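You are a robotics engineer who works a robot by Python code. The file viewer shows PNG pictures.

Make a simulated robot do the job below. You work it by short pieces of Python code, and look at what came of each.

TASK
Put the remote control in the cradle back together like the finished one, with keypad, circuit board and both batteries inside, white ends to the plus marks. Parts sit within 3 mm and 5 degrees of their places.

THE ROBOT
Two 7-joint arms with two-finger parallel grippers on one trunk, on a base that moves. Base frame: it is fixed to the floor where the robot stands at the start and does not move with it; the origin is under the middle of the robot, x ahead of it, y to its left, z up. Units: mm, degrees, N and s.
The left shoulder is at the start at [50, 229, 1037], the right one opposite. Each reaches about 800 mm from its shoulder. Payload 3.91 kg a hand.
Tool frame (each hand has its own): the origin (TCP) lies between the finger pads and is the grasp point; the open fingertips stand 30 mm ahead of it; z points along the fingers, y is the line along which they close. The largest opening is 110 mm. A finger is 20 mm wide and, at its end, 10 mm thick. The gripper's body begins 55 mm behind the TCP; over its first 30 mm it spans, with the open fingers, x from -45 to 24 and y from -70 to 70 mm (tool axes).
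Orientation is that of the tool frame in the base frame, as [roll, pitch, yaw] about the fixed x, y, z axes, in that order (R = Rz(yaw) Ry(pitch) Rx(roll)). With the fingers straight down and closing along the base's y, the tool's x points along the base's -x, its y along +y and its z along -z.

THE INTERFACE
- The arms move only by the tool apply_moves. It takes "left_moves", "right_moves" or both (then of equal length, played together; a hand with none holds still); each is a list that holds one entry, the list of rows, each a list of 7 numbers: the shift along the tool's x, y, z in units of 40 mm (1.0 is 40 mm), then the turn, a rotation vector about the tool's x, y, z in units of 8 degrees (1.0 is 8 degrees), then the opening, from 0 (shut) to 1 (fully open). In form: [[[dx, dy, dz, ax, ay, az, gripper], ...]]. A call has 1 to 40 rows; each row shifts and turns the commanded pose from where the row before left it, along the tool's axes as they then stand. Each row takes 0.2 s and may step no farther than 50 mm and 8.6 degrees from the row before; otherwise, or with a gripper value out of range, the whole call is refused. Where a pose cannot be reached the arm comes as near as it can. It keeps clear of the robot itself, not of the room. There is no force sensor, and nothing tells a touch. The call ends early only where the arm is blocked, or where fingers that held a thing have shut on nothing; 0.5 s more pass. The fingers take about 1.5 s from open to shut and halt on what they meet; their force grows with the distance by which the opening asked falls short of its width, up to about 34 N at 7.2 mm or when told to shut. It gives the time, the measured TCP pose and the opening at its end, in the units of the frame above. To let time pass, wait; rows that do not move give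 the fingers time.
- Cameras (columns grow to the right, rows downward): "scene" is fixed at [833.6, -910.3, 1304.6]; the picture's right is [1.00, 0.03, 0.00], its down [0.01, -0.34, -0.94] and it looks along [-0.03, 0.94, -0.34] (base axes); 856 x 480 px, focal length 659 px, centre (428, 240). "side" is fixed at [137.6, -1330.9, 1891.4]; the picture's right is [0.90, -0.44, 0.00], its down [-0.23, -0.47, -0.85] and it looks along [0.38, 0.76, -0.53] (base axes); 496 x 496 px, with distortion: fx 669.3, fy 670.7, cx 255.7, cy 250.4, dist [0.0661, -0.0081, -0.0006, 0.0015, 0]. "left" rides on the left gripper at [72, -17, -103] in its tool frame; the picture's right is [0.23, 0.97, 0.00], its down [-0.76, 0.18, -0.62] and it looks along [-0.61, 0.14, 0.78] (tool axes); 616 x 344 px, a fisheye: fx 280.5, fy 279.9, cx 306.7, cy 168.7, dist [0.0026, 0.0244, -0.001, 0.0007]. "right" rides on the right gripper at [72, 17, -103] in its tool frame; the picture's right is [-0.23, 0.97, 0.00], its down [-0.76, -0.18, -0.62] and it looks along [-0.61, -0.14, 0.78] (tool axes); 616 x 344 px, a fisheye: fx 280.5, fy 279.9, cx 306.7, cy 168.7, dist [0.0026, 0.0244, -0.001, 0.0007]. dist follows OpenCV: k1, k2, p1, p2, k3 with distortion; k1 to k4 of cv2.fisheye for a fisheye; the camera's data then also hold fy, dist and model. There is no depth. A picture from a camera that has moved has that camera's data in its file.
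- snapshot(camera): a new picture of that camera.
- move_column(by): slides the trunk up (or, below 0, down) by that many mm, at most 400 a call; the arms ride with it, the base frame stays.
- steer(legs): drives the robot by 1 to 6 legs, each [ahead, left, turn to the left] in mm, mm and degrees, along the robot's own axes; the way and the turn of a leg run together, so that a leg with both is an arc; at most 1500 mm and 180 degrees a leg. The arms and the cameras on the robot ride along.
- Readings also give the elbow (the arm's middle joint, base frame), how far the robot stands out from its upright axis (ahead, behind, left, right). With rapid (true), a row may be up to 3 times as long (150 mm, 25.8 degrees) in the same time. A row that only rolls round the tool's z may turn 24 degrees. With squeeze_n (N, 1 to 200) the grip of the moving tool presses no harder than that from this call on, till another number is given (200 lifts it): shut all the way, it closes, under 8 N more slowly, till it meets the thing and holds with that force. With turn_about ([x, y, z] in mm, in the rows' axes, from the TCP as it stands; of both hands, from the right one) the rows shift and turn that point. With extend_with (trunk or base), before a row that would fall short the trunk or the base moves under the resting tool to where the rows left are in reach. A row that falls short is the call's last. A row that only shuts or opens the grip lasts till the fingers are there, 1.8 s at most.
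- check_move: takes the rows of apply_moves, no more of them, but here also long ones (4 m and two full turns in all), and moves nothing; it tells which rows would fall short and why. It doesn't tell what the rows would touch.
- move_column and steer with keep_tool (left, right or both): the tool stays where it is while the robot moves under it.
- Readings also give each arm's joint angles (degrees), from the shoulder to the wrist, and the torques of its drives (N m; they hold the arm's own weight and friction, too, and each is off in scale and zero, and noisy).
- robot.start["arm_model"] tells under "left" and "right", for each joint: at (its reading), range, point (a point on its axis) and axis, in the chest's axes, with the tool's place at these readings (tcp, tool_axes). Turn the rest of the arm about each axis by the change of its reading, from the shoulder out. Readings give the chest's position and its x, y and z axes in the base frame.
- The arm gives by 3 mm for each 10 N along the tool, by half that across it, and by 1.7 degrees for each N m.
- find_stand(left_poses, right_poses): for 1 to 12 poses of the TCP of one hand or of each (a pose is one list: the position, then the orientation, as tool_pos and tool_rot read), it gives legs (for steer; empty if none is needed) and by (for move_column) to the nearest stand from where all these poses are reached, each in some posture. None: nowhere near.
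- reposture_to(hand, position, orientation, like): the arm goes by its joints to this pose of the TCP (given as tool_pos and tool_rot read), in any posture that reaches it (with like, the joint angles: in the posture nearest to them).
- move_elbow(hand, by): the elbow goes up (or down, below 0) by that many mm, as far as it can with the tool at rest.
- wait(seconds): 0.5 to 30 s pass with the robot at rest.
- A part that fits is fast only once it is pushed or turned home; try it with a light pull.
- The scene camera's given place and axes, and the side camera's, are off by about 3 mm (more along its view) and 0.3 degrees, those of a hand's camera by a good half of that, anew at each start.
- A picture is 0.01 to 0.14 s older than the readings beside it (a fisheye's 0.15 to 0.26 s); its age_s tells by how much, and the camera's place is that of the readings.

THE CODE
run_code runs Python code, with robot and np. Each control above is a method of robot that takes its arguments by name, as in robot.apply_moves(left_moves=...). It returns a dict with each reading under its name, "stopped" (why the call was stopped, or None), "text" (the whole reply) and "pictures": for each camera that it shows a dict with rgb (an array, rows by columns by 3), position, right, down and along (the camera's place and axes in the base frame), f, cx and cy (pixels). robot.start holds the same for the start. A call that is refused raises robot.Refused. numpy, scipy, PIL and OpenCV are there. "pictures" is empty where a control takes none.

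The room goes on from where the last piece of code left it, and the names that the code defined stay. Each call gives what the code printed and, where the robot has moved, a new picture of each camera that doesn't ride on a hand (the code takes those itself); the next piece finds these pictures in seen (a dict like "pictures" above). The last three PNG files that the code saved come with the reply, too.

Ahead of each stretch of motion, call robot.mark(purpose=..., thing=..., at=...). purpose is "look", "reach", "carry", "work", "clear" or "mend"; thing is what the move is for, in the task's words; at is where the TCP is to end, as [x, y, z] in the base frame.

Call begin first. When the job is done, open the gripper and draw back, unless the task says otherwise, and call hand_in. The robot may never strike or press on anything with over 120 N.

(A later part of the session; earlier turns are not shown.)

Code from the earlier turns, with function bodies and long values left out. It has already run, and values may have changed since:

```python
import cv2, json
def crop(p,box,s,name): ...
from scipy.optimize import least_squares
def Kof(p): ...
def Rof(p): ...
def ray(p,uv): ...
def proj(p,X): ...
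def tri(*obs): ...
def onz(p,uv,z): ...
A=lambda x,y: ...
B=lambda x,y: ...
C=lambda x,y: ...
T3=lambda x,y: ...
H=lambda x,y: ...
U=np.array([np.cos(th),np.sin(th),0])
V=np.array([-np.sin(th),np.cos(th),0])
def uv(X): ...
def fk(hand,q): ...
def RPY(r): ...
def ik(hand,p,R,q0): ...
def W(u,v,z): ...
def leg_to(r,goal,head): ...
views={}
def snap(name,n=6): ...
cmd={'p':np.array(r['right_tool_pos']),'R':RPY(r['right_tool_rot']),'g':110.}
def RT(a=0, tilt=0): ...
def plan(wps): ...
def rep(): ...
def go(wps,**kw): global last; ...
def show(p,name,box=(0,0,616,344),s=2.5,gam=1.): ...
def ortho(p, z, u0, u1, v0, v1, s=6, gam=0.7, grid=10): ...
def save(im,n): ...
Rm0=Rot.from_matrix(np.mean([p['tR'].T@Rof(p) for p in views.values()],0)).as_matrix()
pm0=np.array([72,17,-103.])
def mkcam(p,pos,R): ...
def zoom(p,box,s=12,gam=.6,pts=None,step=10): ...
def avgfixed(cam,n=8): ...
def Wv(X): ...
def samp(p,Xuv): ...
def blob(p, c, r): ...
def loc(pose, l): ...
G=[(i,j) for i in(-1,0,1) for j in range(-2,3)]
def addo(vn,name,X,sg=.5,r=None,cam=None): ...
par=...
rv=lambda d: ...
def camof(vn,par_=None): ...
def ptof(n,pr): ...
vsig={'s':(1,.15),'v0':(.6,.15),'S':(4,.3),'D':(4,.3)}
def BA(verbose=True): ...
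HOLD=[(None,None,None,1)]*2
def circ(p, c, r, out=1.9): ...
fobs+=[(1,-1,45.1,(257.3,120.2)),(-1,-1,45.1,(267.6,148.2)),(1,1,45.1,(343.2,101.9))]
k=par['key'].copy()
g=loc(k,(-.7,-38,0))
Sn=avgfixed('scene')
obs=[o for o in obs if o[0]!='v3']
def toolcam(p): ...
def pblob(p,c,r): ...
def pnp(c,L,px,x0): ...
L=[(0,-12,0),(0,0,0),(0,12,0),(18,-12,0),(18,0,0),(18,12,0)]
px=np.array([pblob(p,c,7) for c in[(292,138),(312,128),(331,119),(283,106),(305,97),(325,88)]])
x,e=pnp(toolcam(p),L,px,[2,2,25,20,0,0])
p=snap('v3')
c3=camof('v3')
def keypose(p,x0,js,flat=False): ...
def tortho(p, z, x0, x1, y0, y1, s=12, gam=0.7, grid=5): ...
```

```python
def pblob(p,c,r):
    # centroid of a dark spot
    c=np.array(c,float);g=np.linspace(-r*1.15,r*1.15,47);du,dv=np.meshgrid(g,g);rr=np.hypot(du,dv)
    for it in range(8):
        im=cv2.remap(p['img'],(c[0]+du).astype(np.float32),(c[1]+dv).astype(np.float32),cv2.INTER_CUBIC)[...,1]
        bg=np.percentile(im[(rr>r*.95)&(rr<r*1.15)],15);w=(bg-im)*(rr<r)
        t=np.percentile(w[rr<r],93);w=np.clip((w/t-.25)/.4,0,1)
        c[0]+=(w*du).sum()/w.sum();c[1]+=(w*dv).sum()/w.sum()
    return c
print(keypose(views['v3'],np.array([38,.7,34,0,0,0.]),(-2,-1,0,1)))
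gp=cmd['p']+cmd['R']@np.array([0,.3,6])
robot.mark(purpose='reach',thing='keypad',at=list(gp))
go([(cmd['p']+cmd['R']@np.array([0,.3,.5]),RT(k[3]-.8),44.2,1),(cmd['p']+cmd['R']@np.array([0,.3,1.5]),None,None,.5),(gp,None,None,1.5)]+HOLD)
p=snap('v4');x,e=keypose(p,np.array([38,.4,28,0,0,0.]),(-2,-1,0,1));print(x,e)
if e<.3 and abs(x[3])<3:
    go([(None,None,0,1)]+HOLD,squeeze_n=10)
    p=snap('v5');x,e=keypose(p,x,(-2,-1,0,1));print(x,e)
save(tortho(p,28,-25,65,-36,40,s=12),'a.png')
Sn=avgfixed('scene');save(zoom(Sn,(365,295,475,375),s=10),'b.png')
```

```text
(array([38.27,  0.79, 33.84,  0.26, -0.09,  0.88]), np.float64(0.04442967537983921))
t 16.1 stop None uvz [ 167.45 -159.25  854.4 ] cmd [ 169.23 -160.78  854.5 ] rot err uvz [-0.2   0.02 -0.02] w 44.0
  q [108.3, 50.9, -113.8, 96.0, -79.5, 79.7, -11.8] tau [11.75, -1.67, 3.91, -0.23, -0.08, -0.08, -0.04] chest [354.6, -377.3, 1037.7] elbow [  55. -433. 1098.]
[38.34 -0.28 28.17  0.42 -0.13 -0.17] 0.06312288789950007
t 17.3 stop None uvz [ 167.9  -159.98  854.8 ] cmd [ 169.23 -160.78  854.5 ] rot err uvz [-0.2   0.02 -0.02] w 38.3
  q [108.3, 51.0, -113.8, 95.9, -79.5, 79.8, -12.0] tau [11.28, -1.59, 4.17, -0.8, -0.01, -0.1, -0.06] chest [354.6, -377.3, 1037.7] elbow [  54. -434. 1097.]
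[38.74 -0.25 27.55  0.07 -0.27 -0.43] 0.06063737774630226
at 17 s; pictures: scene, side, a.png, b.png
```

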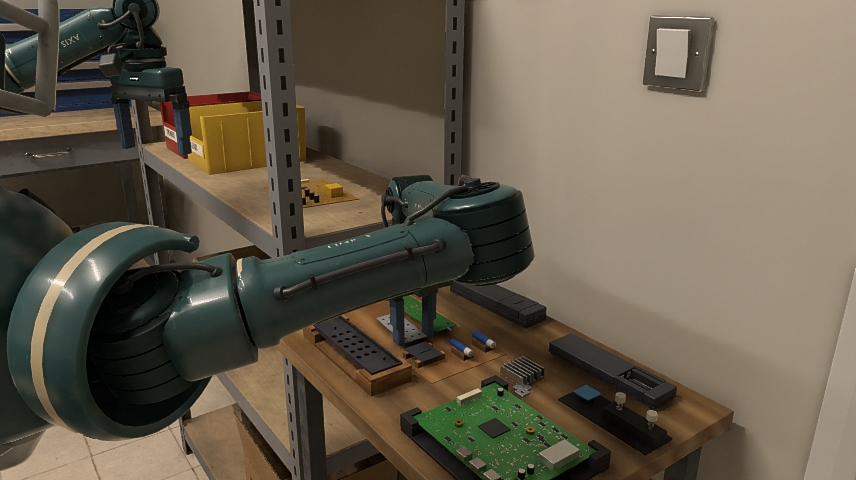

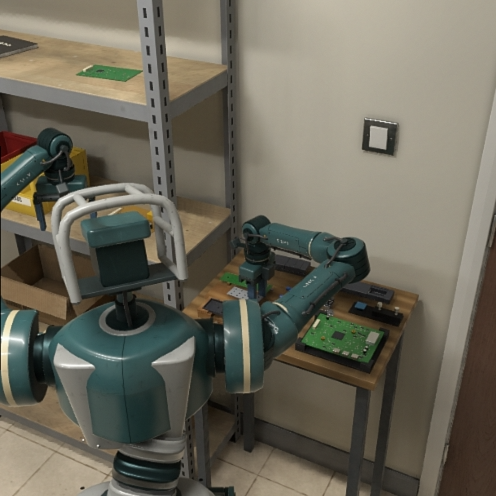

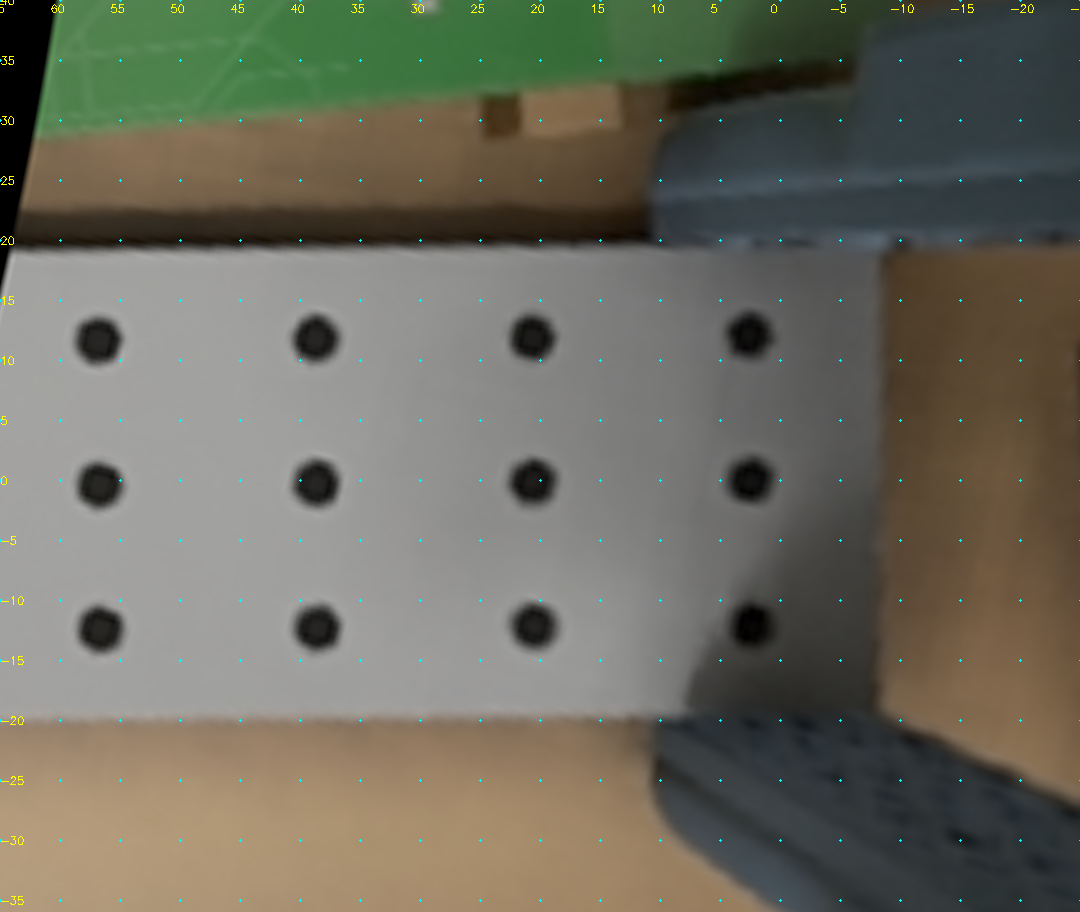

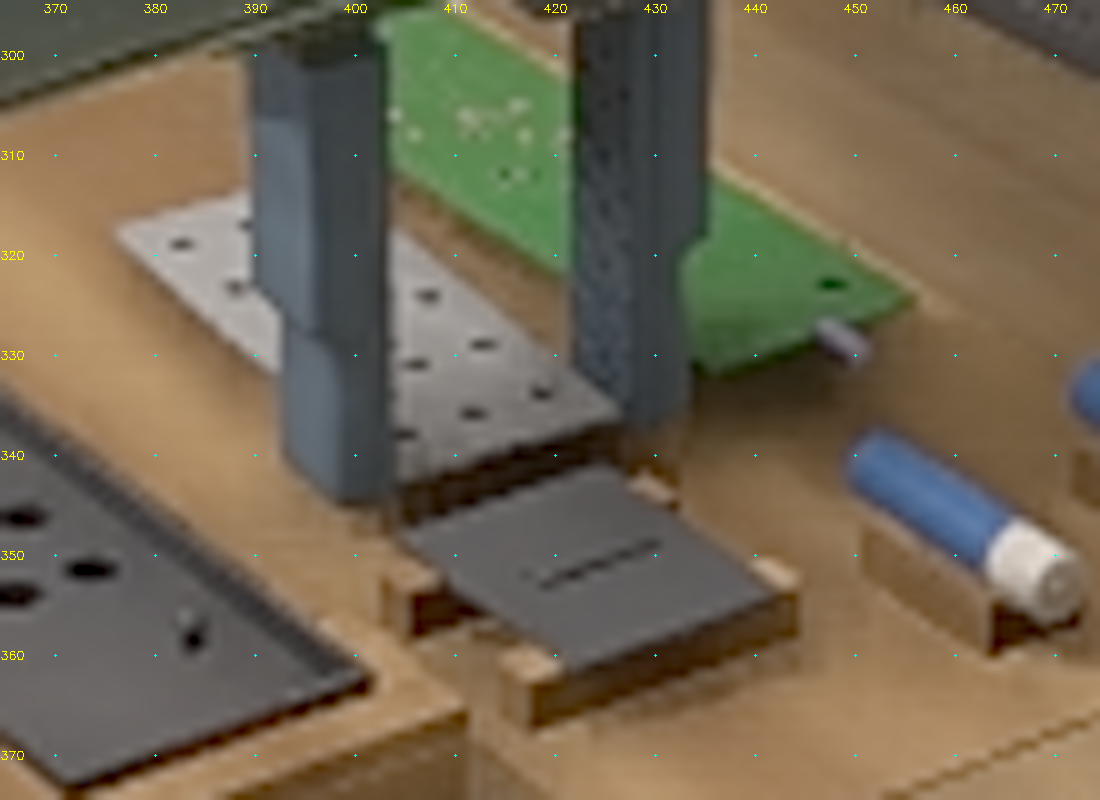

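```python
kin=x.copy();h=par['hole'].copy()
def place_for(h,xin):
    a=h[3]+xin[5];g=loc((h[0],h[1],h[2],a),(-xin[1],-xin[0],0));return g,a
g,a=place_for(h,kin);print(g,a)
robot.mark(purpose='carry',thing='keypad',at=list(W(g[0],g[1],876)))
u0=uv(cmd['p'])
go([(W(u0[0]-1,u0[1],868),None,None,7),(W(155,-168,886),None,None,13),(W(g[0]+35,g[1],889),RT(a),None,17)]+HOLD)
p=snap('v6');kin,e=keypose(p,kin,(-2,-1,0,1));print(kin,e)
show(p,'a.png',gam=.7);save(ortho(camof('v6'),h[2],30,120,-260,-80,s=8),'b.png')
Sn=avgfixed('scene');save(zoom(Sn,(320,295,440,385),s=10),'c.png')
```

```text
[  72.21 -187.71  840.94] -1.4416812541242114
t 19.6 stop None uvz [ 104.85 -187.24  889.  ] cmd [ 107.21 -187.71  889.  ] rot err uvz [ 0.2  -0.11 -0.06] w 38.3
  q [115.7, 59.2, -113.1, 112.4, -78.4, 84.3, -8.5] tau [9.72, -1.95, 4.12, -1.24, 0.04, -0.05, -0.12] chest [354.0, -377.2, 1035.0] elbow [  35. -479. 1102.]
[38.74 -0.24 27.57  0.19 -0.3  -0.42] 0.07321993362804656
at 20 s; pictures: scene, side, a.png, b.png, c.png
```

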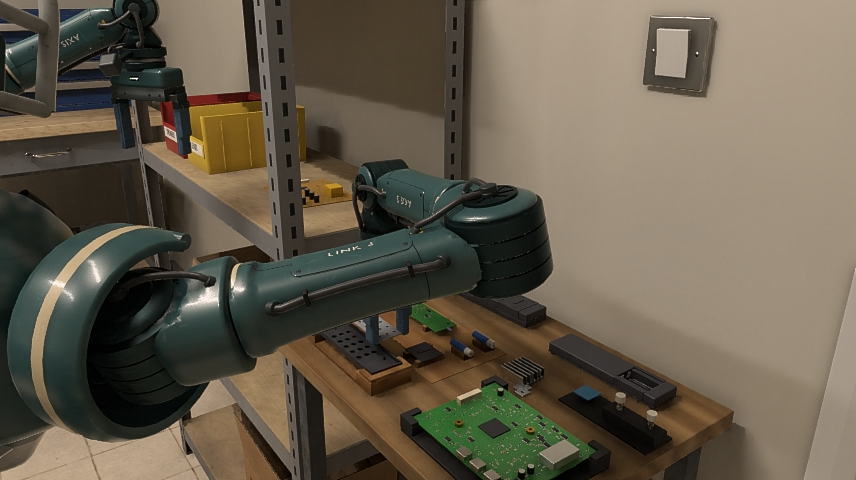

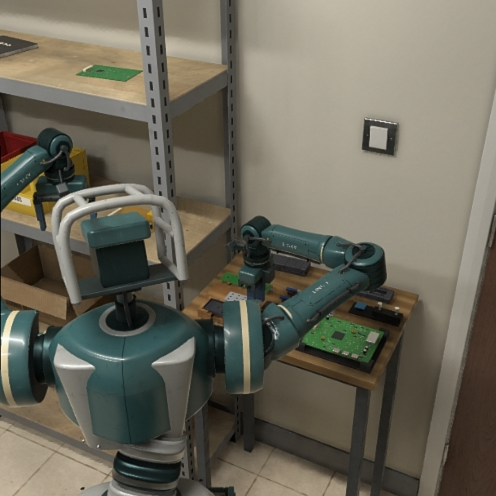

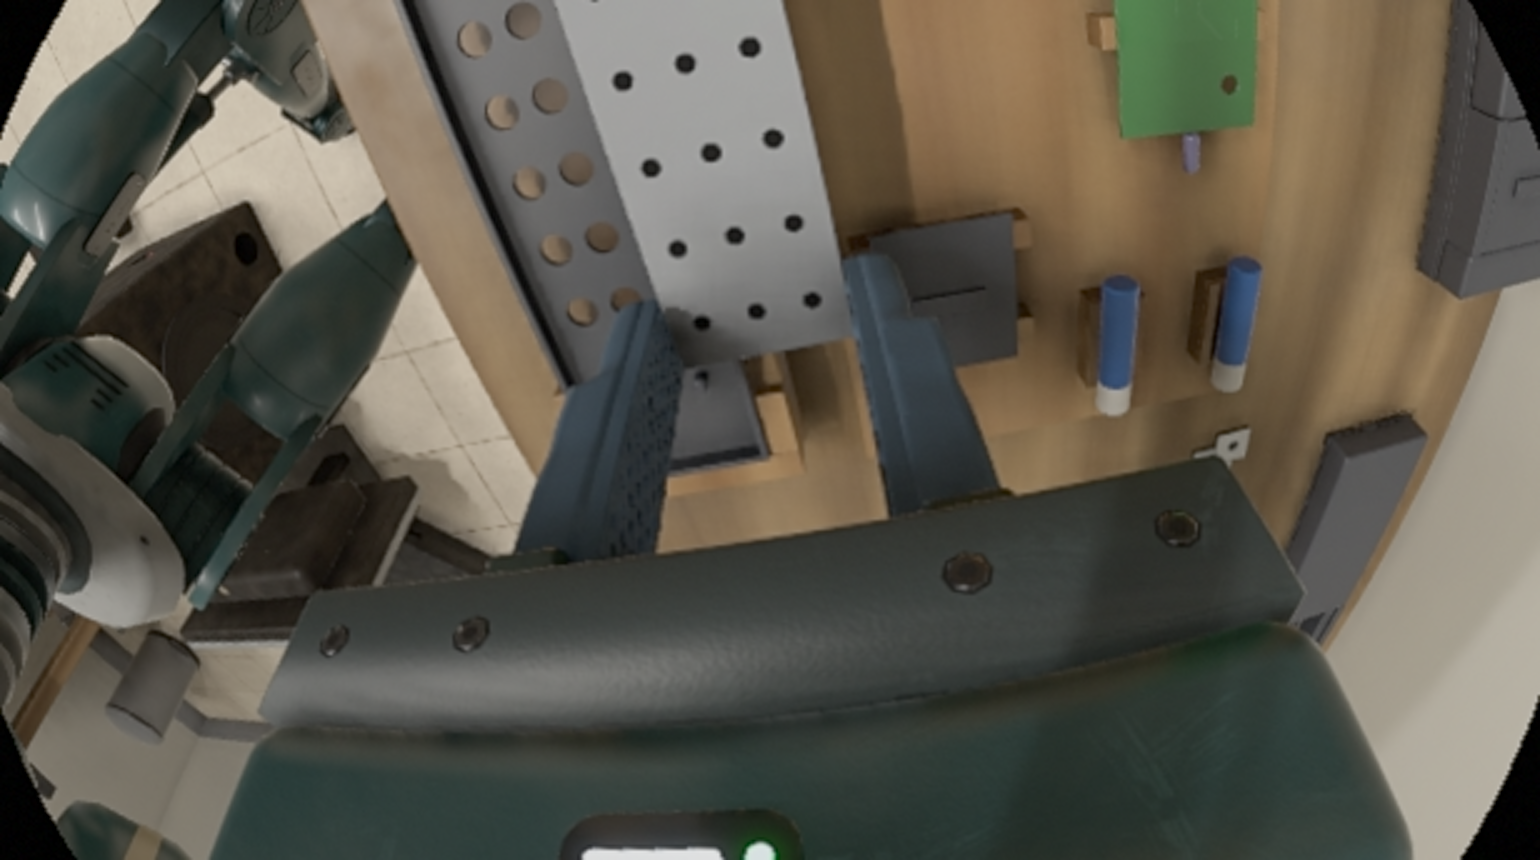

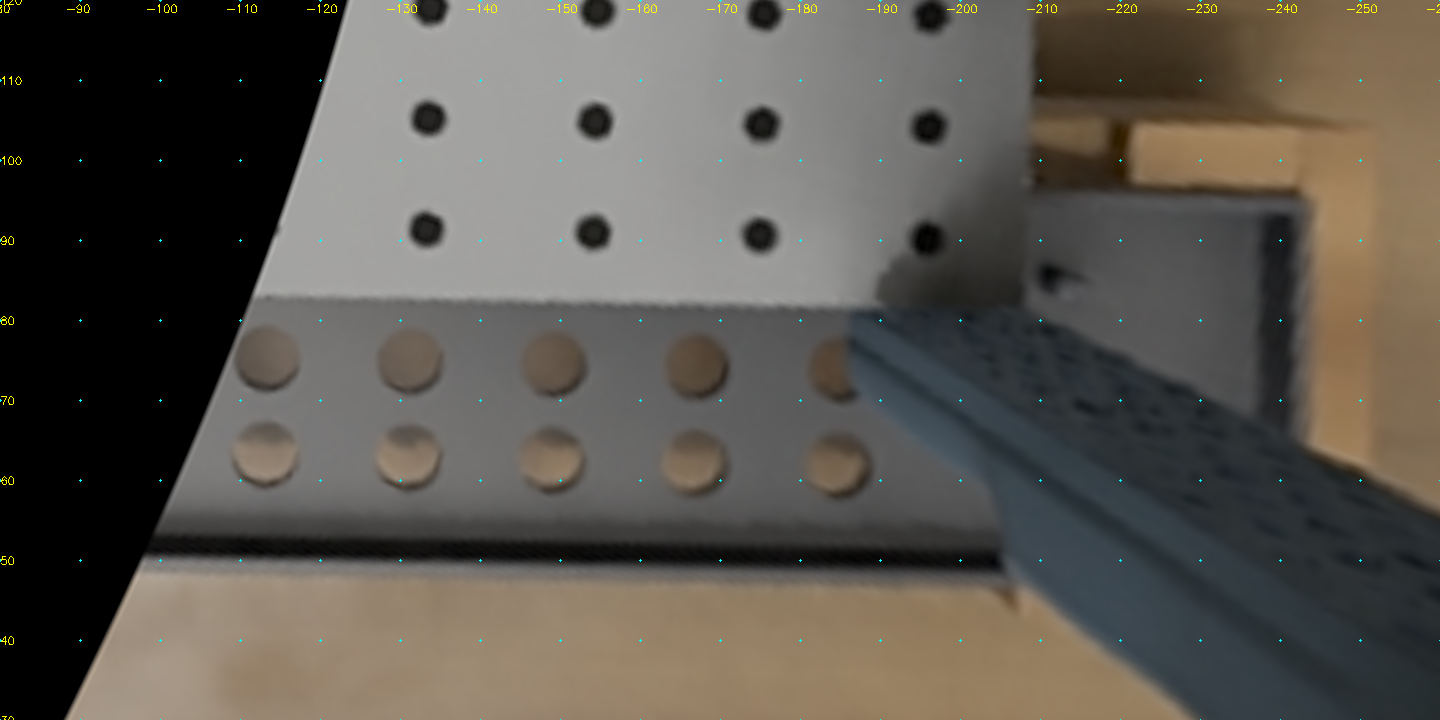

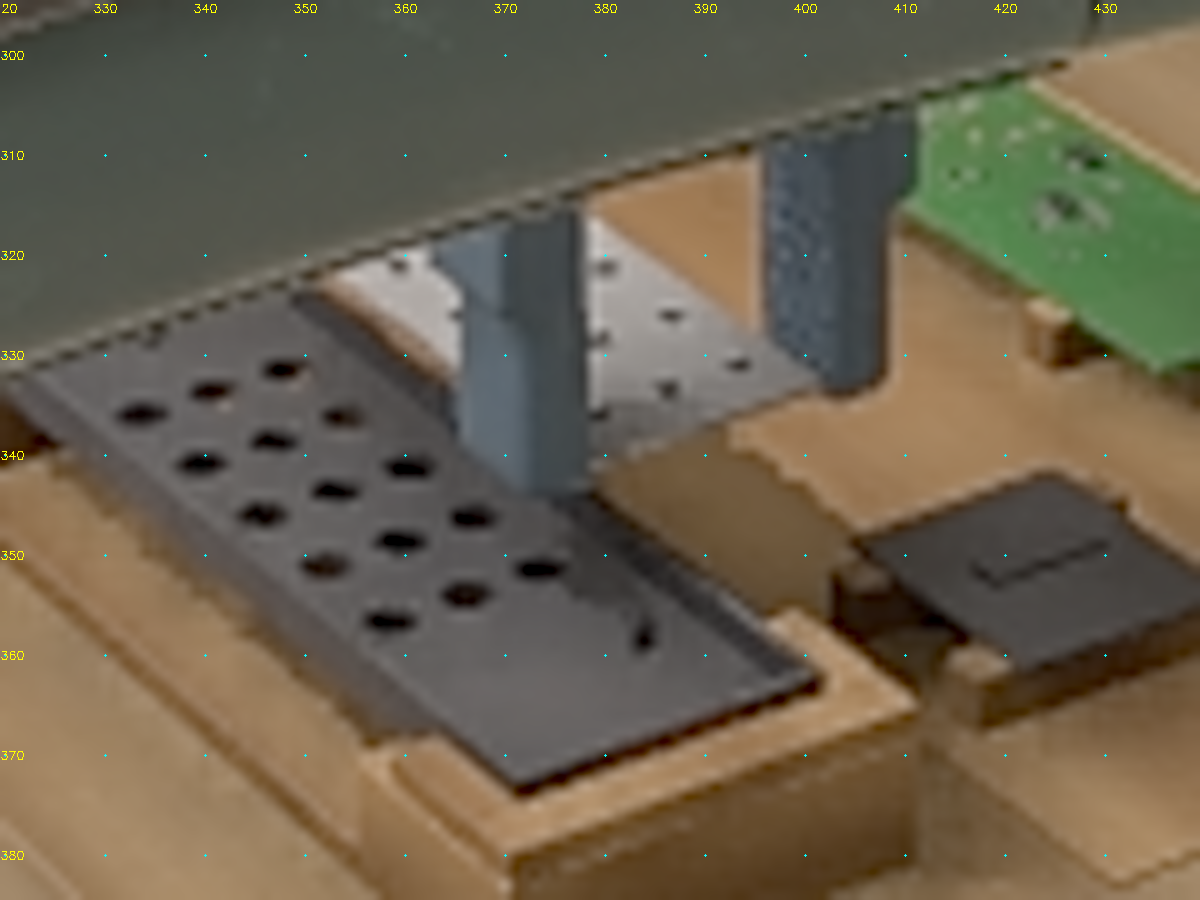

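```python
def circ(p,c,r,out=1.6):
    c=np.array(c,float);an=np.linspace(0,2*np.pi,32,endpoint=False);rs=np.linspace(r+out,r-1.3,40)
    for it in range(4):
        X=np.stack([c[0]+np.outer(np.cos(an),rs),c[1]+np.outer(np.sin(an),rs),np.full((32,40),c[2])],-1)
        im=samp(p,X);d=np.linalg.norm(im-np.median(im[:,:3].reshape(-1,3),0),axis=-1);rr=[]
        for q in d:
            gq=np.gradient(q);pk=[i for i in range(1,39) if gq[i]>=gq[i-1] and gq[i]>=gq[i+1] and gq[i]>.5*gq.max()]
            rr.append(rs[pk[0]] if pk else r)
        rr=np.array(rr);s=least_squares(lambda x:x[0]*np.cos(an)+x[1]*np.sin(an)+x[2]-rr,[0,0,r],loss='soft_l1',f_scale=.2)
        c[:2]+=s.x[:2]
    return proj(p,Wv(c)),c,s.x[2]
c6=camof('v6')
for i,j in G:
    if i<1 and (i,j) not in[(0,-2),(0,2)]:
        b=circ(c6,loc((74.6,-149.2,h[2],-1.1),(12*i,17.9*j,0)),4);obs.append(('v6',('hole',i,j),b[0],.2));print(i,j,b[1],round(b[2],2))
obs.append(('v6','phR',blob(c6,par[('p','phR')]+[1.5,0,0],4.5),.2))
vsig['v6']=(1.2,.2);BA()
h=par['hole'].copy();d6=par[('v','v6')]
print('hand err',d6[:3]@U,d6[:3]@V,d6[2],d6[3:]@U,d6[3:]@V,d6[5])
```

```text
-1 -2 [  61.95 -184.99  840.94] 4.29
-1 -1 [  62.   -167.06  840.94] 4.33
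-1 0 [  62.42 -149.06  840.94] 4.38
-1 1 [  62.72 -131.13  840.94] 4.28
-1 2 [  63.09 -113.2   840.94] 4.25
0 -1 [  74.18 -167.16  840.94] 4.23
0 0 [  74.43 -149.24  840.94] 4.25
0 1 [  74.81 -131.35  840.94] 4.27
mount [ 1.8   1.76  0.58  0.02  0.03 -0.22] +- [0.43 0.34 0.7  0.11 0.13 0.09]
key [ 173.47 -123.01  826.44   -5.67] +- [0.32 0.43 0.9  0.11]
hole [  73.03 -148.98  840.89   -0.97] +- [0.41 0.45 0.84 0.14]
pitch [12.05 18.02] +- [0.04 0.05]
fing [ 9.59 29.95  0.76] +- [0.08 0.48 0.17]
lev [ 0.03 -0.01] +- [0.11 0.1 ]
('v', 'D') [ 0.81 -1.42 -0.51 -0.19 -0.1  -0.13] +- [3.55 3.68 3.78 0.14 0.18 0.17]
('v', 'S') [ 1.3   0.56 -0.41  0.02 -0.24 -0.51] +- [2.39 2.58 2.5  0.13 0.16 0.13]
('v', 's') [ 0.13  0.07  0.    0.03 -0.01 -0.05] +- [0.84 0.78 0.87 0.13 0.13 0.12]
('v', 'v0') [-0.16 -1.4   0.83  0.02 -0.01 -0.05] +- [1.1  1.24 0.74 0.25 0.25 0.12]
('v', 'v1') [ 0.1  -0.02 -0.05 -0.05  0.11  0.01] +- [0.3  0.31 0.3  0.12 0.12 0.09]
('p', 'phL') [224.67 -43.48 830.19] +- [0.66 0.56 1.32]
('p', 'phR') [ 235.13 -161.86  829.62] +- [0.42 0.54 1.  ]
('p', 'fin1') [323.02 -56.23 844.19] +- [3.58 3.62 2.79]
('p', 'fin3') [ 378.44 -231.14  843.69] +- [4.71 3.57 3.36]
('p', 'chip2') [ 222.54 -121.46  830.41] +- [0.62 0.7  2.18]
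('p', 'pcNR') [ 202.69 -173.22  829.51] +- [0.46 0.65 1.12]
('p', 'back1') [ 308.81 -305.25  835.71] +- [4.32 3.19 3.38]
('p', 'back2') [ 353.28 -307.02  837.22] +- [4.88 3.37 3.59]
('p', 'chip1') [ 236.13 -109.78  829.71] +- [1.02 0.83 2.64]
('v', 'v2') [-0.01  0.09 -0.02 -0.02 -0.02  0.12] +- [0.3  0.3  0.31 0.12 0.11 0.09]
('v', 'v6') [-1.2  -0.37  0.55 -0.    0.02  0.02] +- [0.37 0.37 0.37 0.15 0.17 0.1 ]
{'D': 0.13, 'S': 0.11, 's': 0.08, 'v0': 0.06, 'v1': 0.08, 'v2': 0.11, 'v6': 0.08, 'f': 0.18}
hand err -1.1691183207961515 0.4468681732648793 0.5453932620964878 0.006770131917188251 0.015473989448212117 0.015688268380961174
at 20 s; pictures: none, as the robot has not moved
```

```python
off=np.array([d6[:3]@U,d6[:3]@V,d6[2]])
Wc=lambda u,v,z:W(u-off[0],v-off[1],z-off[2])
g,a=place_for(h,kin)
go([(Wc(g[0]+1,g[1],886),RT(a),None,12),(Wc(g[0],g[1],879.5),None,None,3.5)]+HOLD)
p=snap('v7');kin,e=keypose(p,kin,(-2,-1,0,1));print(kin,e)
par[('v','v7')]=d6.copy()
show(p,'a.png',gam=.7)
save(np.vstack([ortho(camof(v),845.3,40,110,-250,-120,s=9,grid=5) for v in('v7','v6')]),'b.png')
save(tortho(p,34.2,-60,65,-36,40,s=12),'c.png')
```

```text
t 21.1 stop None uvz [  72.04 -188.14  878.1 ] cmd [  73.5  -188.16  878.95] rot err uvz [ 0.2  -0.01 -0.11] w 38.3
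  q [115.9, 60.2, -114.3, 119.7, -79.8, 82.4, -2.4] tau [9.82, -2.14, 4.0, -1.11, 0.08, -0.01, -0.07] chest [354.2, -377.9, 1036.9] elbow [  30. -484. 1105.]
[38.74 -0.25 27.56  0.14 -0.26 -0.43] 0.06710802352951221
at 21 s; pictures: scene, side, a.png, b.png, c.png
```

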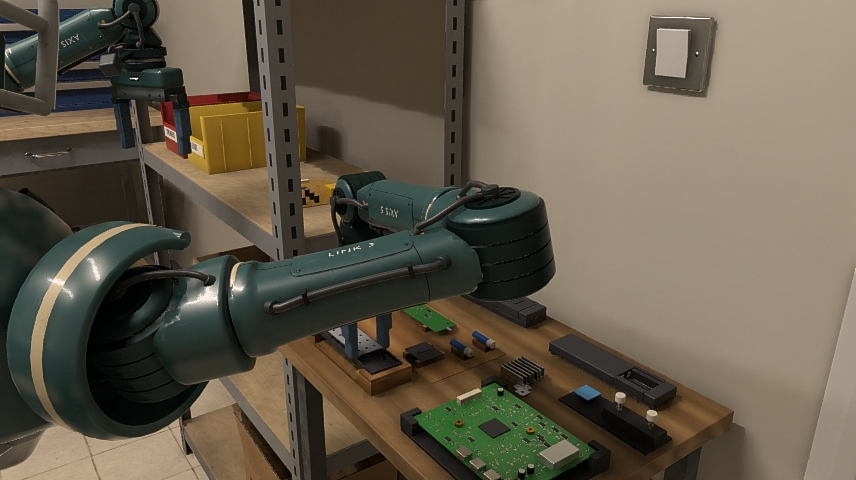

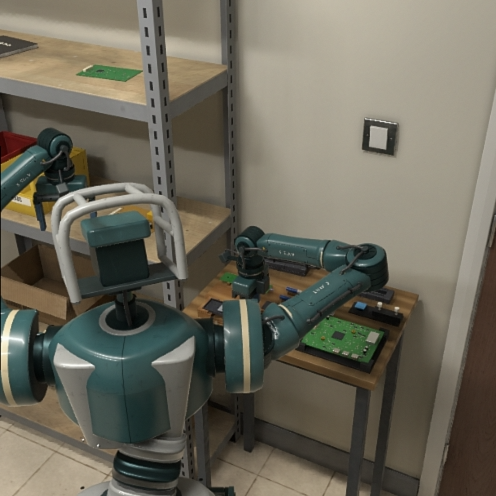

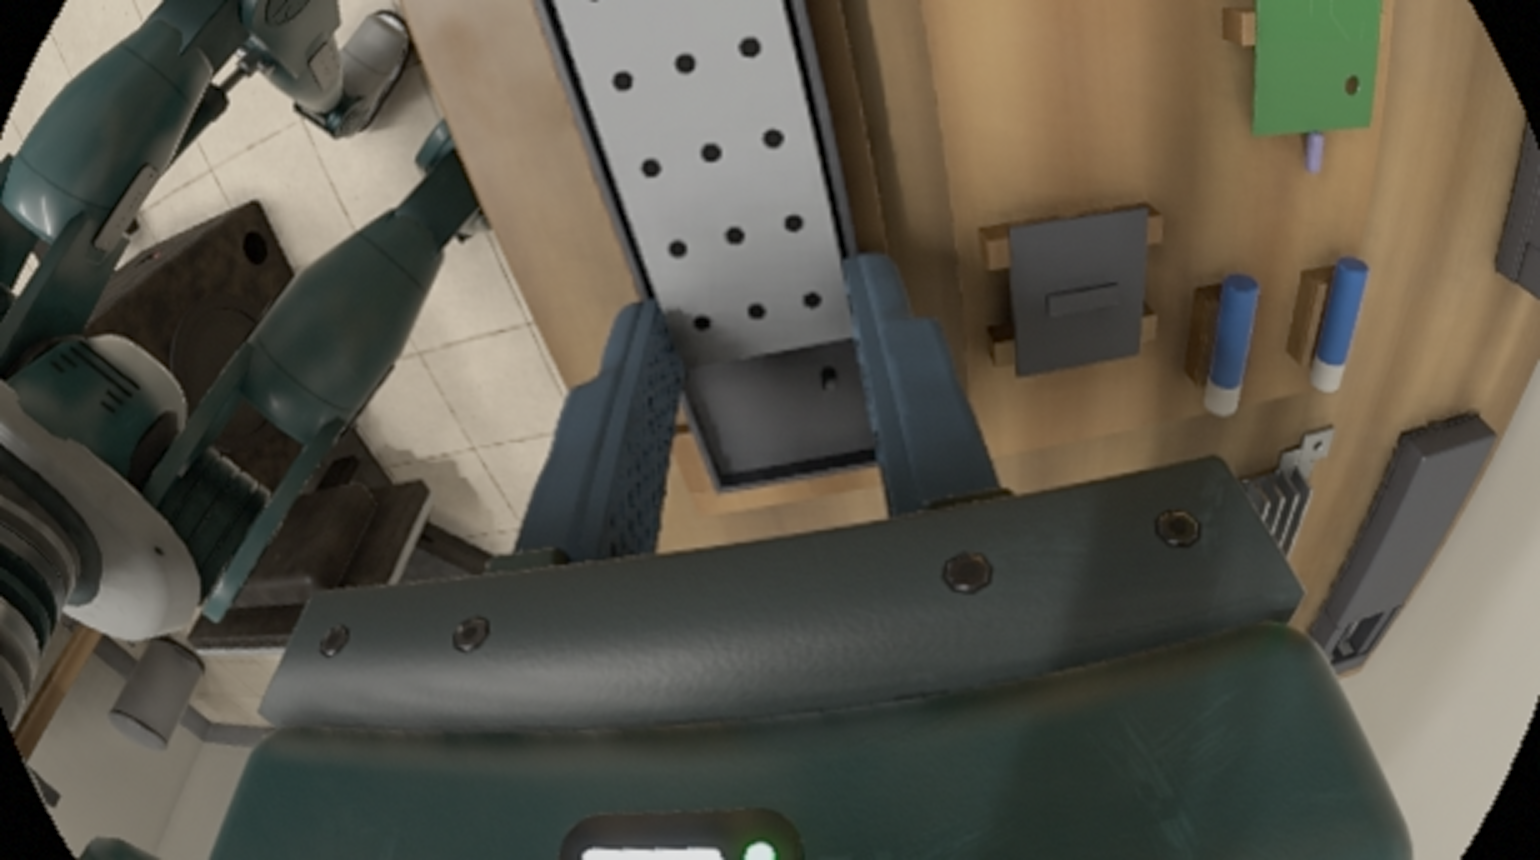

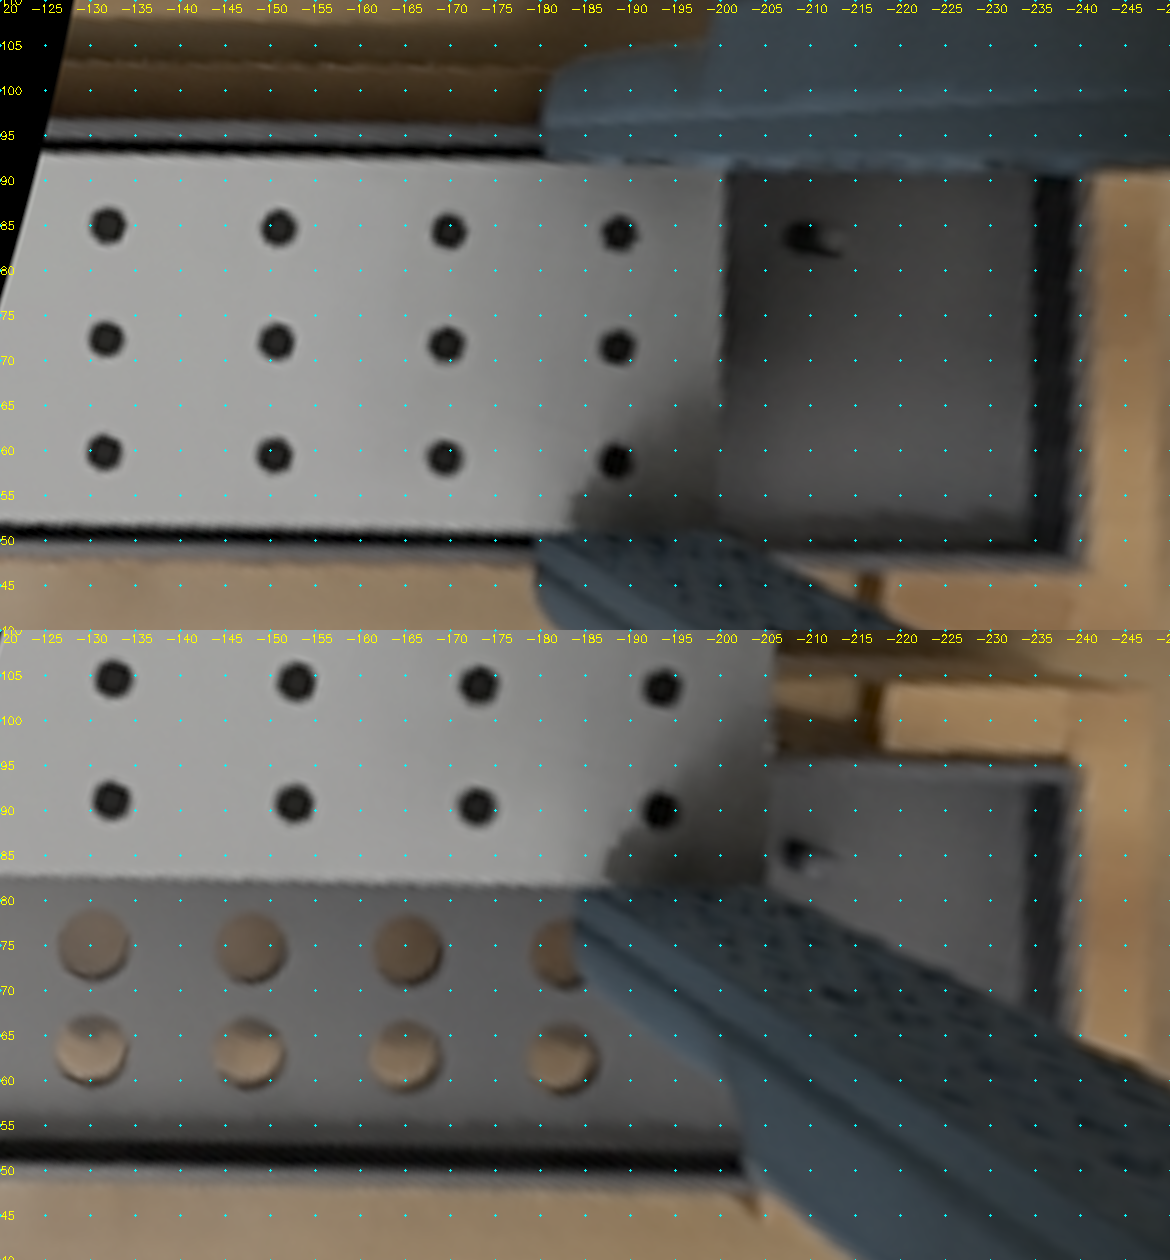

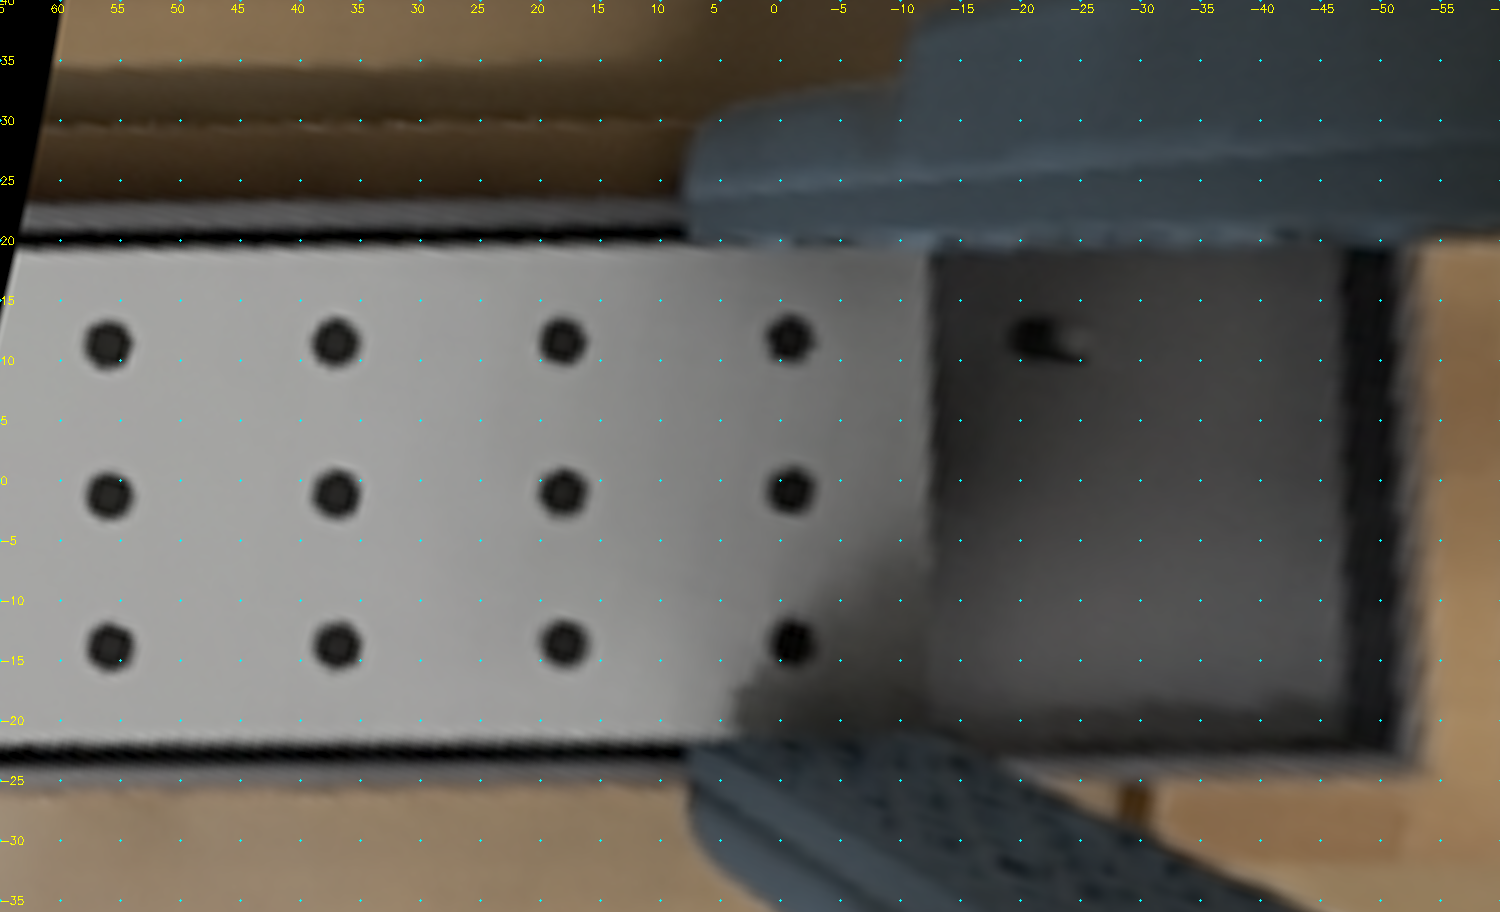

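```python
par['sh']=np.array([24,22,4.5,90.,-90.]) # outer and inner half width, rim height, left and right end
lobs=[]
def line(n,pr):
    wo,wi,hr,e1,e2=pr['sh'];t=wo-wi
    L={'o+':[(wo,-80,hr),(wo,80,hr)],'i+':[(wi,-80,hr),(wi,80,hr)],'o-':[(-wo,-80,hr),(-wo,80,hr)],'i-':[(-wi,-80,hr),(-wi,80,hr)],
       'oR':[(-20,e2,hr),(20,e2,hr)],'iR':[(-20,e2+t,hr),(20,e2+t,hr)],'fR':[(-20,e2+t,0),(20,e2+t,0)],'oL':[(-20,e1,hr),(20,e1,hr)]}[n]
    X=loc(pr['hole'],L);X[:,2]+=(X[:,:2]-pr['hole'][:2])@np.radians(pr['lev']);return X
def edge(c,a,b,s,sign,rng=1.3,half=3,chan=None,shift=0):
    # edge point near the place s mm from the middle of the line a-b; sign: of the brightness step toward +u or +v
    d=(b-a)/np.linalg.norm(b-a);n=np.array([d[1],-d[0],0]);n*=np.sign(n[np.argmax(abs(n))])
    m=(a+b)/2+d*s+n*shift;ts=np.linspace(-rng-.5,rng+.5,61);X=m+np.linspace(-half,half,13)[:,None,None]*d+ts[None,:,None]*n
    im=samp(c,X).mean(0);q=im.mean(-1) if chan is None else im@np.array(chan);gq=np.gradient(q)*sign
    i=np.argmax(gq*(abs(ts)<rng));w=np.clip(gq-.6*gq[i],0,None)*(abs(ts-ts[i])<.8);t=(w*ts).sum()/w.sum()
    return proj(c,Wv(m+n*t)),t+shift
def addl(vn,n,ss,sign,sg=.3,**kw):
    c=camof(vn);a,b=line(n,par);o=[edge(c,a,b,s,sign,**kw) for s in ss]
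    for px,t in o: lobs.append((vn,n,px,sg))
    print(vn,n,np.array([t for _,t in o]))
def BA(verbose=True):
    vs=sorted({o[0] for o in obs+lobs})
    for v in vs: par.setdefault(('v',v),np.zeros(6))
    for n in {o[1] for o in obs if isinstance(o[1],str)}:
        if ('p',n) not in par: par[('p',n)]=uv(tri(*[(camof(o[0]),o[2]) for o in obs if o[1]==n])[0])
    ks=list(par);ix=np.cumsum([0]+[len(par[k]) for k in ks])
    un=lambda x:{k:x[ix[i]:ix[i+1]] for i,k in enumerate(ks)}
    by={v:[o for o in obs if o[0]==v] for v in vs};bl={v:[o for o in lobs if o[0]==v] for v in vs}
    rl={v:np.atleast_2d(ray(mkcam(views[v],np.zeros(3),np.eye(3)),[o[2] for o in bl[v]])) for v in vs if bl[v]}
    def f(x,det=False):
        pr=un(x);out=[];dd={};LN={n:Wv(line(n,pr)) for n in {o[1] for o in lobs}};PT={n:ptof(n,pr) for n in {o[1] for o in obs}}
        for v in vs:
            c=camof(v,pr)
            if by[v]:
                e=proj(c,Wv(np.array([PT[o[1]] for o in by[v]])))-np.array([o[2] for o in by[v]]);dd[v]=e
                out.append((e/np.array([o[3] for o in by[v]])[:,None]).ravel())
            if bl[v]:
                E=np.array([LN[o[1]] for o in bl[v]])-c['position'];N=np.cross(E[:,0],E[:,1]);N/=np.linalg.norm(N,axis=1)[:,None]
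                e=((rl[v]@Rof(c).T)*N).sum(1)*c['f'];dd[v+'l']=e;out.append(e/np.array([o[3] for o in bl[v]]))
            a,b=vsig.get(v,(.4,.15));d=pr[('v',v)];out.append(np.r_[d[:3]/a,d[3:]/b])
        m=pr['mount'];c=mkcam(views['v1'],pm0+m[:3],rv(m[3:])@Rm0);fg=pr['fing']
        e=proj(c,np.array([[a*fg[0],b*(w/2+fg[2]),fg[1]] for a,b,w,_ in fobs]))-np.array([o[3] for o in fobs]);dd['f']=e
        out+= [e.ravel()/.3,m[:3]/2,m[3:]/.22,(fg-[9.5,30,0])/[.5,.5,.6],pr['lev']/.12,(pr['sh']-[24,22,4.5,90,-90])/5]
        return dd if det else np.concatenate(out)
    s=least_squares(f,np.concatenate([par[k] for k in ks]),loss='soft_l1',f_scale=2.5,max_nfev=15)
    par.update(un(s.x));sd=un(np.sqrt(np.diag(np.linalg.pinv(s.jac.T@s.jac))))
    if verbose:
        for k in ks:
            if k[0]!='p': print(k,par[k],'+-',sd[k])
        print({k:round(float(np.sqrt((e**2).mean())),2) for k,e in f(s.x,True).items()})
RB=(1,0,-1)
addl('v1','o+',[-40,-10,20,50],-1);addl('v1','i-',[-50,20,50,75],-1);addl('v1','o-',[20,35,50],-1);addl('v1','oL',[-10,10],-1);addl('v1','oR',[-10,10],-1,rng=2);addl('v1','fR',[-10,10],1,rng=2)
addl('v2','o+',[-20,0,20,50],-1);addl('v2','i-',[-50,-20,20,50,75],-1);addl('v2','o-',[-40,0,40],-1);addl('v2','oL',[-10,10],-1)
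addl('v6','i-',[-45,-20,10,40],-1);addl('v6','o-',[-45,-20,10,40],-1);addl('v6','oR',[0,15],-1,rng=2);addl('v6','fR',[0,15],1,rng=2)
addl('v7','o+',[-25,-10,5,18],-1);addl('v7','i+',[-25,-10,5,18],1);addl('v7','i-',[-25,-10,5,22],-1,shift=-1.2);addl('v7','o-',[-25,-10,5,22],-1,shift=-1.2);addl('v7','oR',[-15,0,12],-1,rng=2.5);addl('v7','fR',[-12,0,12],1,rng=2.5)
obs.append(('v7','phR',blob(camof('v7'),par[('p','phR')]+[1,0,0],4.5),.4))
vsig['v7']=(1.2,.2);BA()
def herr(vn):
    d=par[('v',vn)];e=np.array([d[:3]@U,d[:3]@V,d[2],d[3:]@U,d[3:]@V,d[5]]);print('hand err',vn,e);return e
herr('v6');herr('v7')
```

```text
v1 o+ [-0.48 -0.65 -0.47 -0.63]
v1 i- [-0.99 -0.93 -0.9  -0.87]
v1 o- [1.08 1.05 1.11]
v1 oL [-0.32 -0.29]
v1 oR [0.42 0.13]
v1 fR [-0.95 -0.57]
v2 o+ [-1.01 -1.03 -0.97 -1.01]
v2 i- [-1.41 -1.43 -1.45 -1.46 -1.49]
v2 o- [-0.14  0.21  0.37]
v2 oL [-0.07 -0.02]
v6 i- [-0.79 -0.89 -0.83 -0.82]
v6 o- [1.21 1.11 1.18 1.18]
v6 oR [1.14 0.85]
v6 fR [-0.22 -0.34]
v7 o+ [-0.6  -0.68 -0.6  -0.7 ]
v7 i+ [-0.7  -0.75 -0.76 -0.76]
v7 i- [-1.52 -1.48 -1.54 -1.65]
v7 o- [0.31 0.35 0.35 0.31]
v7 oR [-2.49 -0.34 -0.28]
v7 fR [-1.4  -1.48 -1.4 ]
mount [ 2.04  1.59  0.23 -0.05  0.02 -0.24] +- [0.42 0.34 0.7  0.11 0.12 0.08]
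key [ 173.68 -122.86  826.72   -5.63] +- [0.32 0.43 0.89 0.11]
hole [  73.28 -148.87  841.08   -0.97] +- [0.38 0.44 0.83 0.13]
fing [ 9.61 29.97  0.88] +- [0.09 0.48 0.17]
lev [-0.01 -0.01] +- [0.11 0.1 ]
('v', 'D') [ 0.78 -1.59 -0.48 -0.18 -0.12 -0.11] +- [3.55 3.69 3.78 0.14 0.18 0.17]
('v', 'S') [ 1.78  0.7  -0.55  0.05 -0.27 -0.47] +- [2.37 2.55 2.48 0.13 0.16 0.13]
('v', 's') [ 0.22 -0.01 -0.02  0.01 -0.02 -0.06] +- [0.84 0.77 0.86 0.13 0.13 0.12]
('v', 'v0') [-0.   -1.22  1.03  0.03 -0.05 -0.01] +- [1.1  1.24 0.74 0.25 0.25 0.12]
('v', 'v1') [ 0.1  -0.09 -0.04  0.    0.09  0.04] +- [0.3  0.3  0.3  0.1  0.11 0.09]
('v', 'v2') [ 0.03  0.14 -0.03  0.01 -0.13  0.17] +- [0.3  0.29 0.3  0.11 0.11 0.09]
('v', 'v6') [-0.91 -0.07  0.79 -0.14  0.06  0.01] +- [0.35 0.34 0.35 0.13 0.16 0.1 ]
('v', 'v7') [-0.86  0.06 -0.21  0.1   0.05 -0.19] +- [0.42 0.47 0.47 0.16 0.17 0.13]
sh [ 23.18  22.58   4.88  89.78 -89.21] +- [0.09 0.1  0.1  0.26 0.32]
{'D': 0.14, 'S': 0.11, 's': 0.08, 'v0': 0.07, 'v1': 0.09, 'v1l': 0.26, 'v2': 0.12, 'v2l': 0.21, 'v6': 0.11, 'v6l': 0.42, 'v7': 0.12, 'v7l': 1.05, 'f': 0.16}
hand err v6 [-0.76  0.51  0.79 -0.08  0.14  0.01]
hand err v7 [-0.64  0.58 -0.21  0.1  -0.02 -0.19]
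at 21 s; pictures: none, as the robot has not moved
```

```python
def edge(c,a,b,s,sign,rng=1.3,half=3,chan=None,shift=0):
    d=(b-a)/np.linalg.norm(b-a);n=np.array([d[1],-d[0],0]);n*=np.sign(n[np.argmax(abs(n))])
    m=(a+b)/2+d*s+n*shift;ts=np.linspace(-rng-.8,rng+.8,71);X=m+np.linspace(-half,half,13)[:,None,None]*d+ts[None,:,None]*n
    im=((np.clip(samp(c,X),0,255)/255)**2.2).mean(0);q=im.mean(-1) if chan is None else im@np.array(chan);gq=np.gradient(q)*sign
    i=np.argmax(gq*(abs(ts)<rng));w=np.clip(gq-.6*gq[i],0,None)*(abs(ts-ts[i])<1.2);t=(w*ts).sum()/w.sum()
    return proj(c,Wv(m+n*t)),t+shift
c=camof('v7');h=par['hole']
for y0 in(23,-23):
    ys=np.arange(y0-4,y0+4,.4);X=loc(h,np.stack(np.broadcast_arrays(ys[None,:],np.linspace(-5,5,21)[:,None],4.8),-1))
    im=((samp(c,X)/255)**2.2).mean(0)*1000
    print(' | '.join('%.1f: %d %d'%(y,q[0],q[2]) for y,q in zip(ys,im)))
lobs=[];RB=(1,0,-.95);BL=(-.45,0,1)
addl('v1','o+',[-40,-10,20,50],-1,chan=BL);addl('v1','i-',[-50,20,50,75],-1,chan=BL);addl('v1','o-',[20,35,50],-1,chan=RB);addl('v1','oL',[-10,10],-1,chan=BL);addl('v1','oR',[-10,10],-1,rng=2,chan=RB);addl('v1','fR',[-10,10],1,rng=2)
addl('v2','o+',[-20,0,20,50],-1,chan=BL);addl('v2','i-',[-50,-20,20,50,75],-1,chan=BL);addl('v2','o-',[-40,0,40],-1,chan=RB,rng=2);addl('v2','oL',[-10,10],-1,chan=BL)
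addl('v6','i-',[-45,-20,10,40],-1,chan=BL);addl('v6','o-',[-45,-20,10,40],-1,chan=RB);addl('v6','oR',[0,15],-1,rng=2,chan=RB);addl('v6','fR',[0,15],1,rng=2)
def rimobs(vn,ss,se):
    addl(vn,'o+',ss,-1,chan=BL);addl(vn,'i+',ss,1,chan=BL,rng=1.1,shift=-.4);addl(vn,'i-',ss,-1,chan=BL);addl(vn,'o-',ss,-1,chan=RB,rng=2)
    if se: addl(vn,'oR',se,-1,rng=2.5,chan=RB);addl(vn,'fR',se,1,rng=2.5)
rimobs('v7',[-25,-10,5,18],[-12,0,12]);BA();herr('v6');herr('v7')
```

```text
code24:11: RuntimeWarning: invalid value encountered in power
  im=((samp(c,X)/255)**2.2).mean(0)*1000
Traceback (most recent call last):
  File "code24", line 12, in <module>
    print(' | '.join('%.1f: %d %d'%(y,q[0],q[2]) for y,q in zip(ys,im)))
          ~~~~~~~~~~^^^^^^^^^^^^^^^^^^^^^^^^^^^^^^^^^^^^^^^^^^^^^^^^^^^
  File "code24", line 12, in <genexpr>
    print(' | '.join('%.1f: %d %d'%(y,q[0],q[2]) for y,q in zip(ys,im)))
                     ~~~~~~~~~~~~~^~~~~~~~~~~~~~
ValueError: cannot convert float NaN to integer
at 21 s; pictures: none, as the robot has not moved
```

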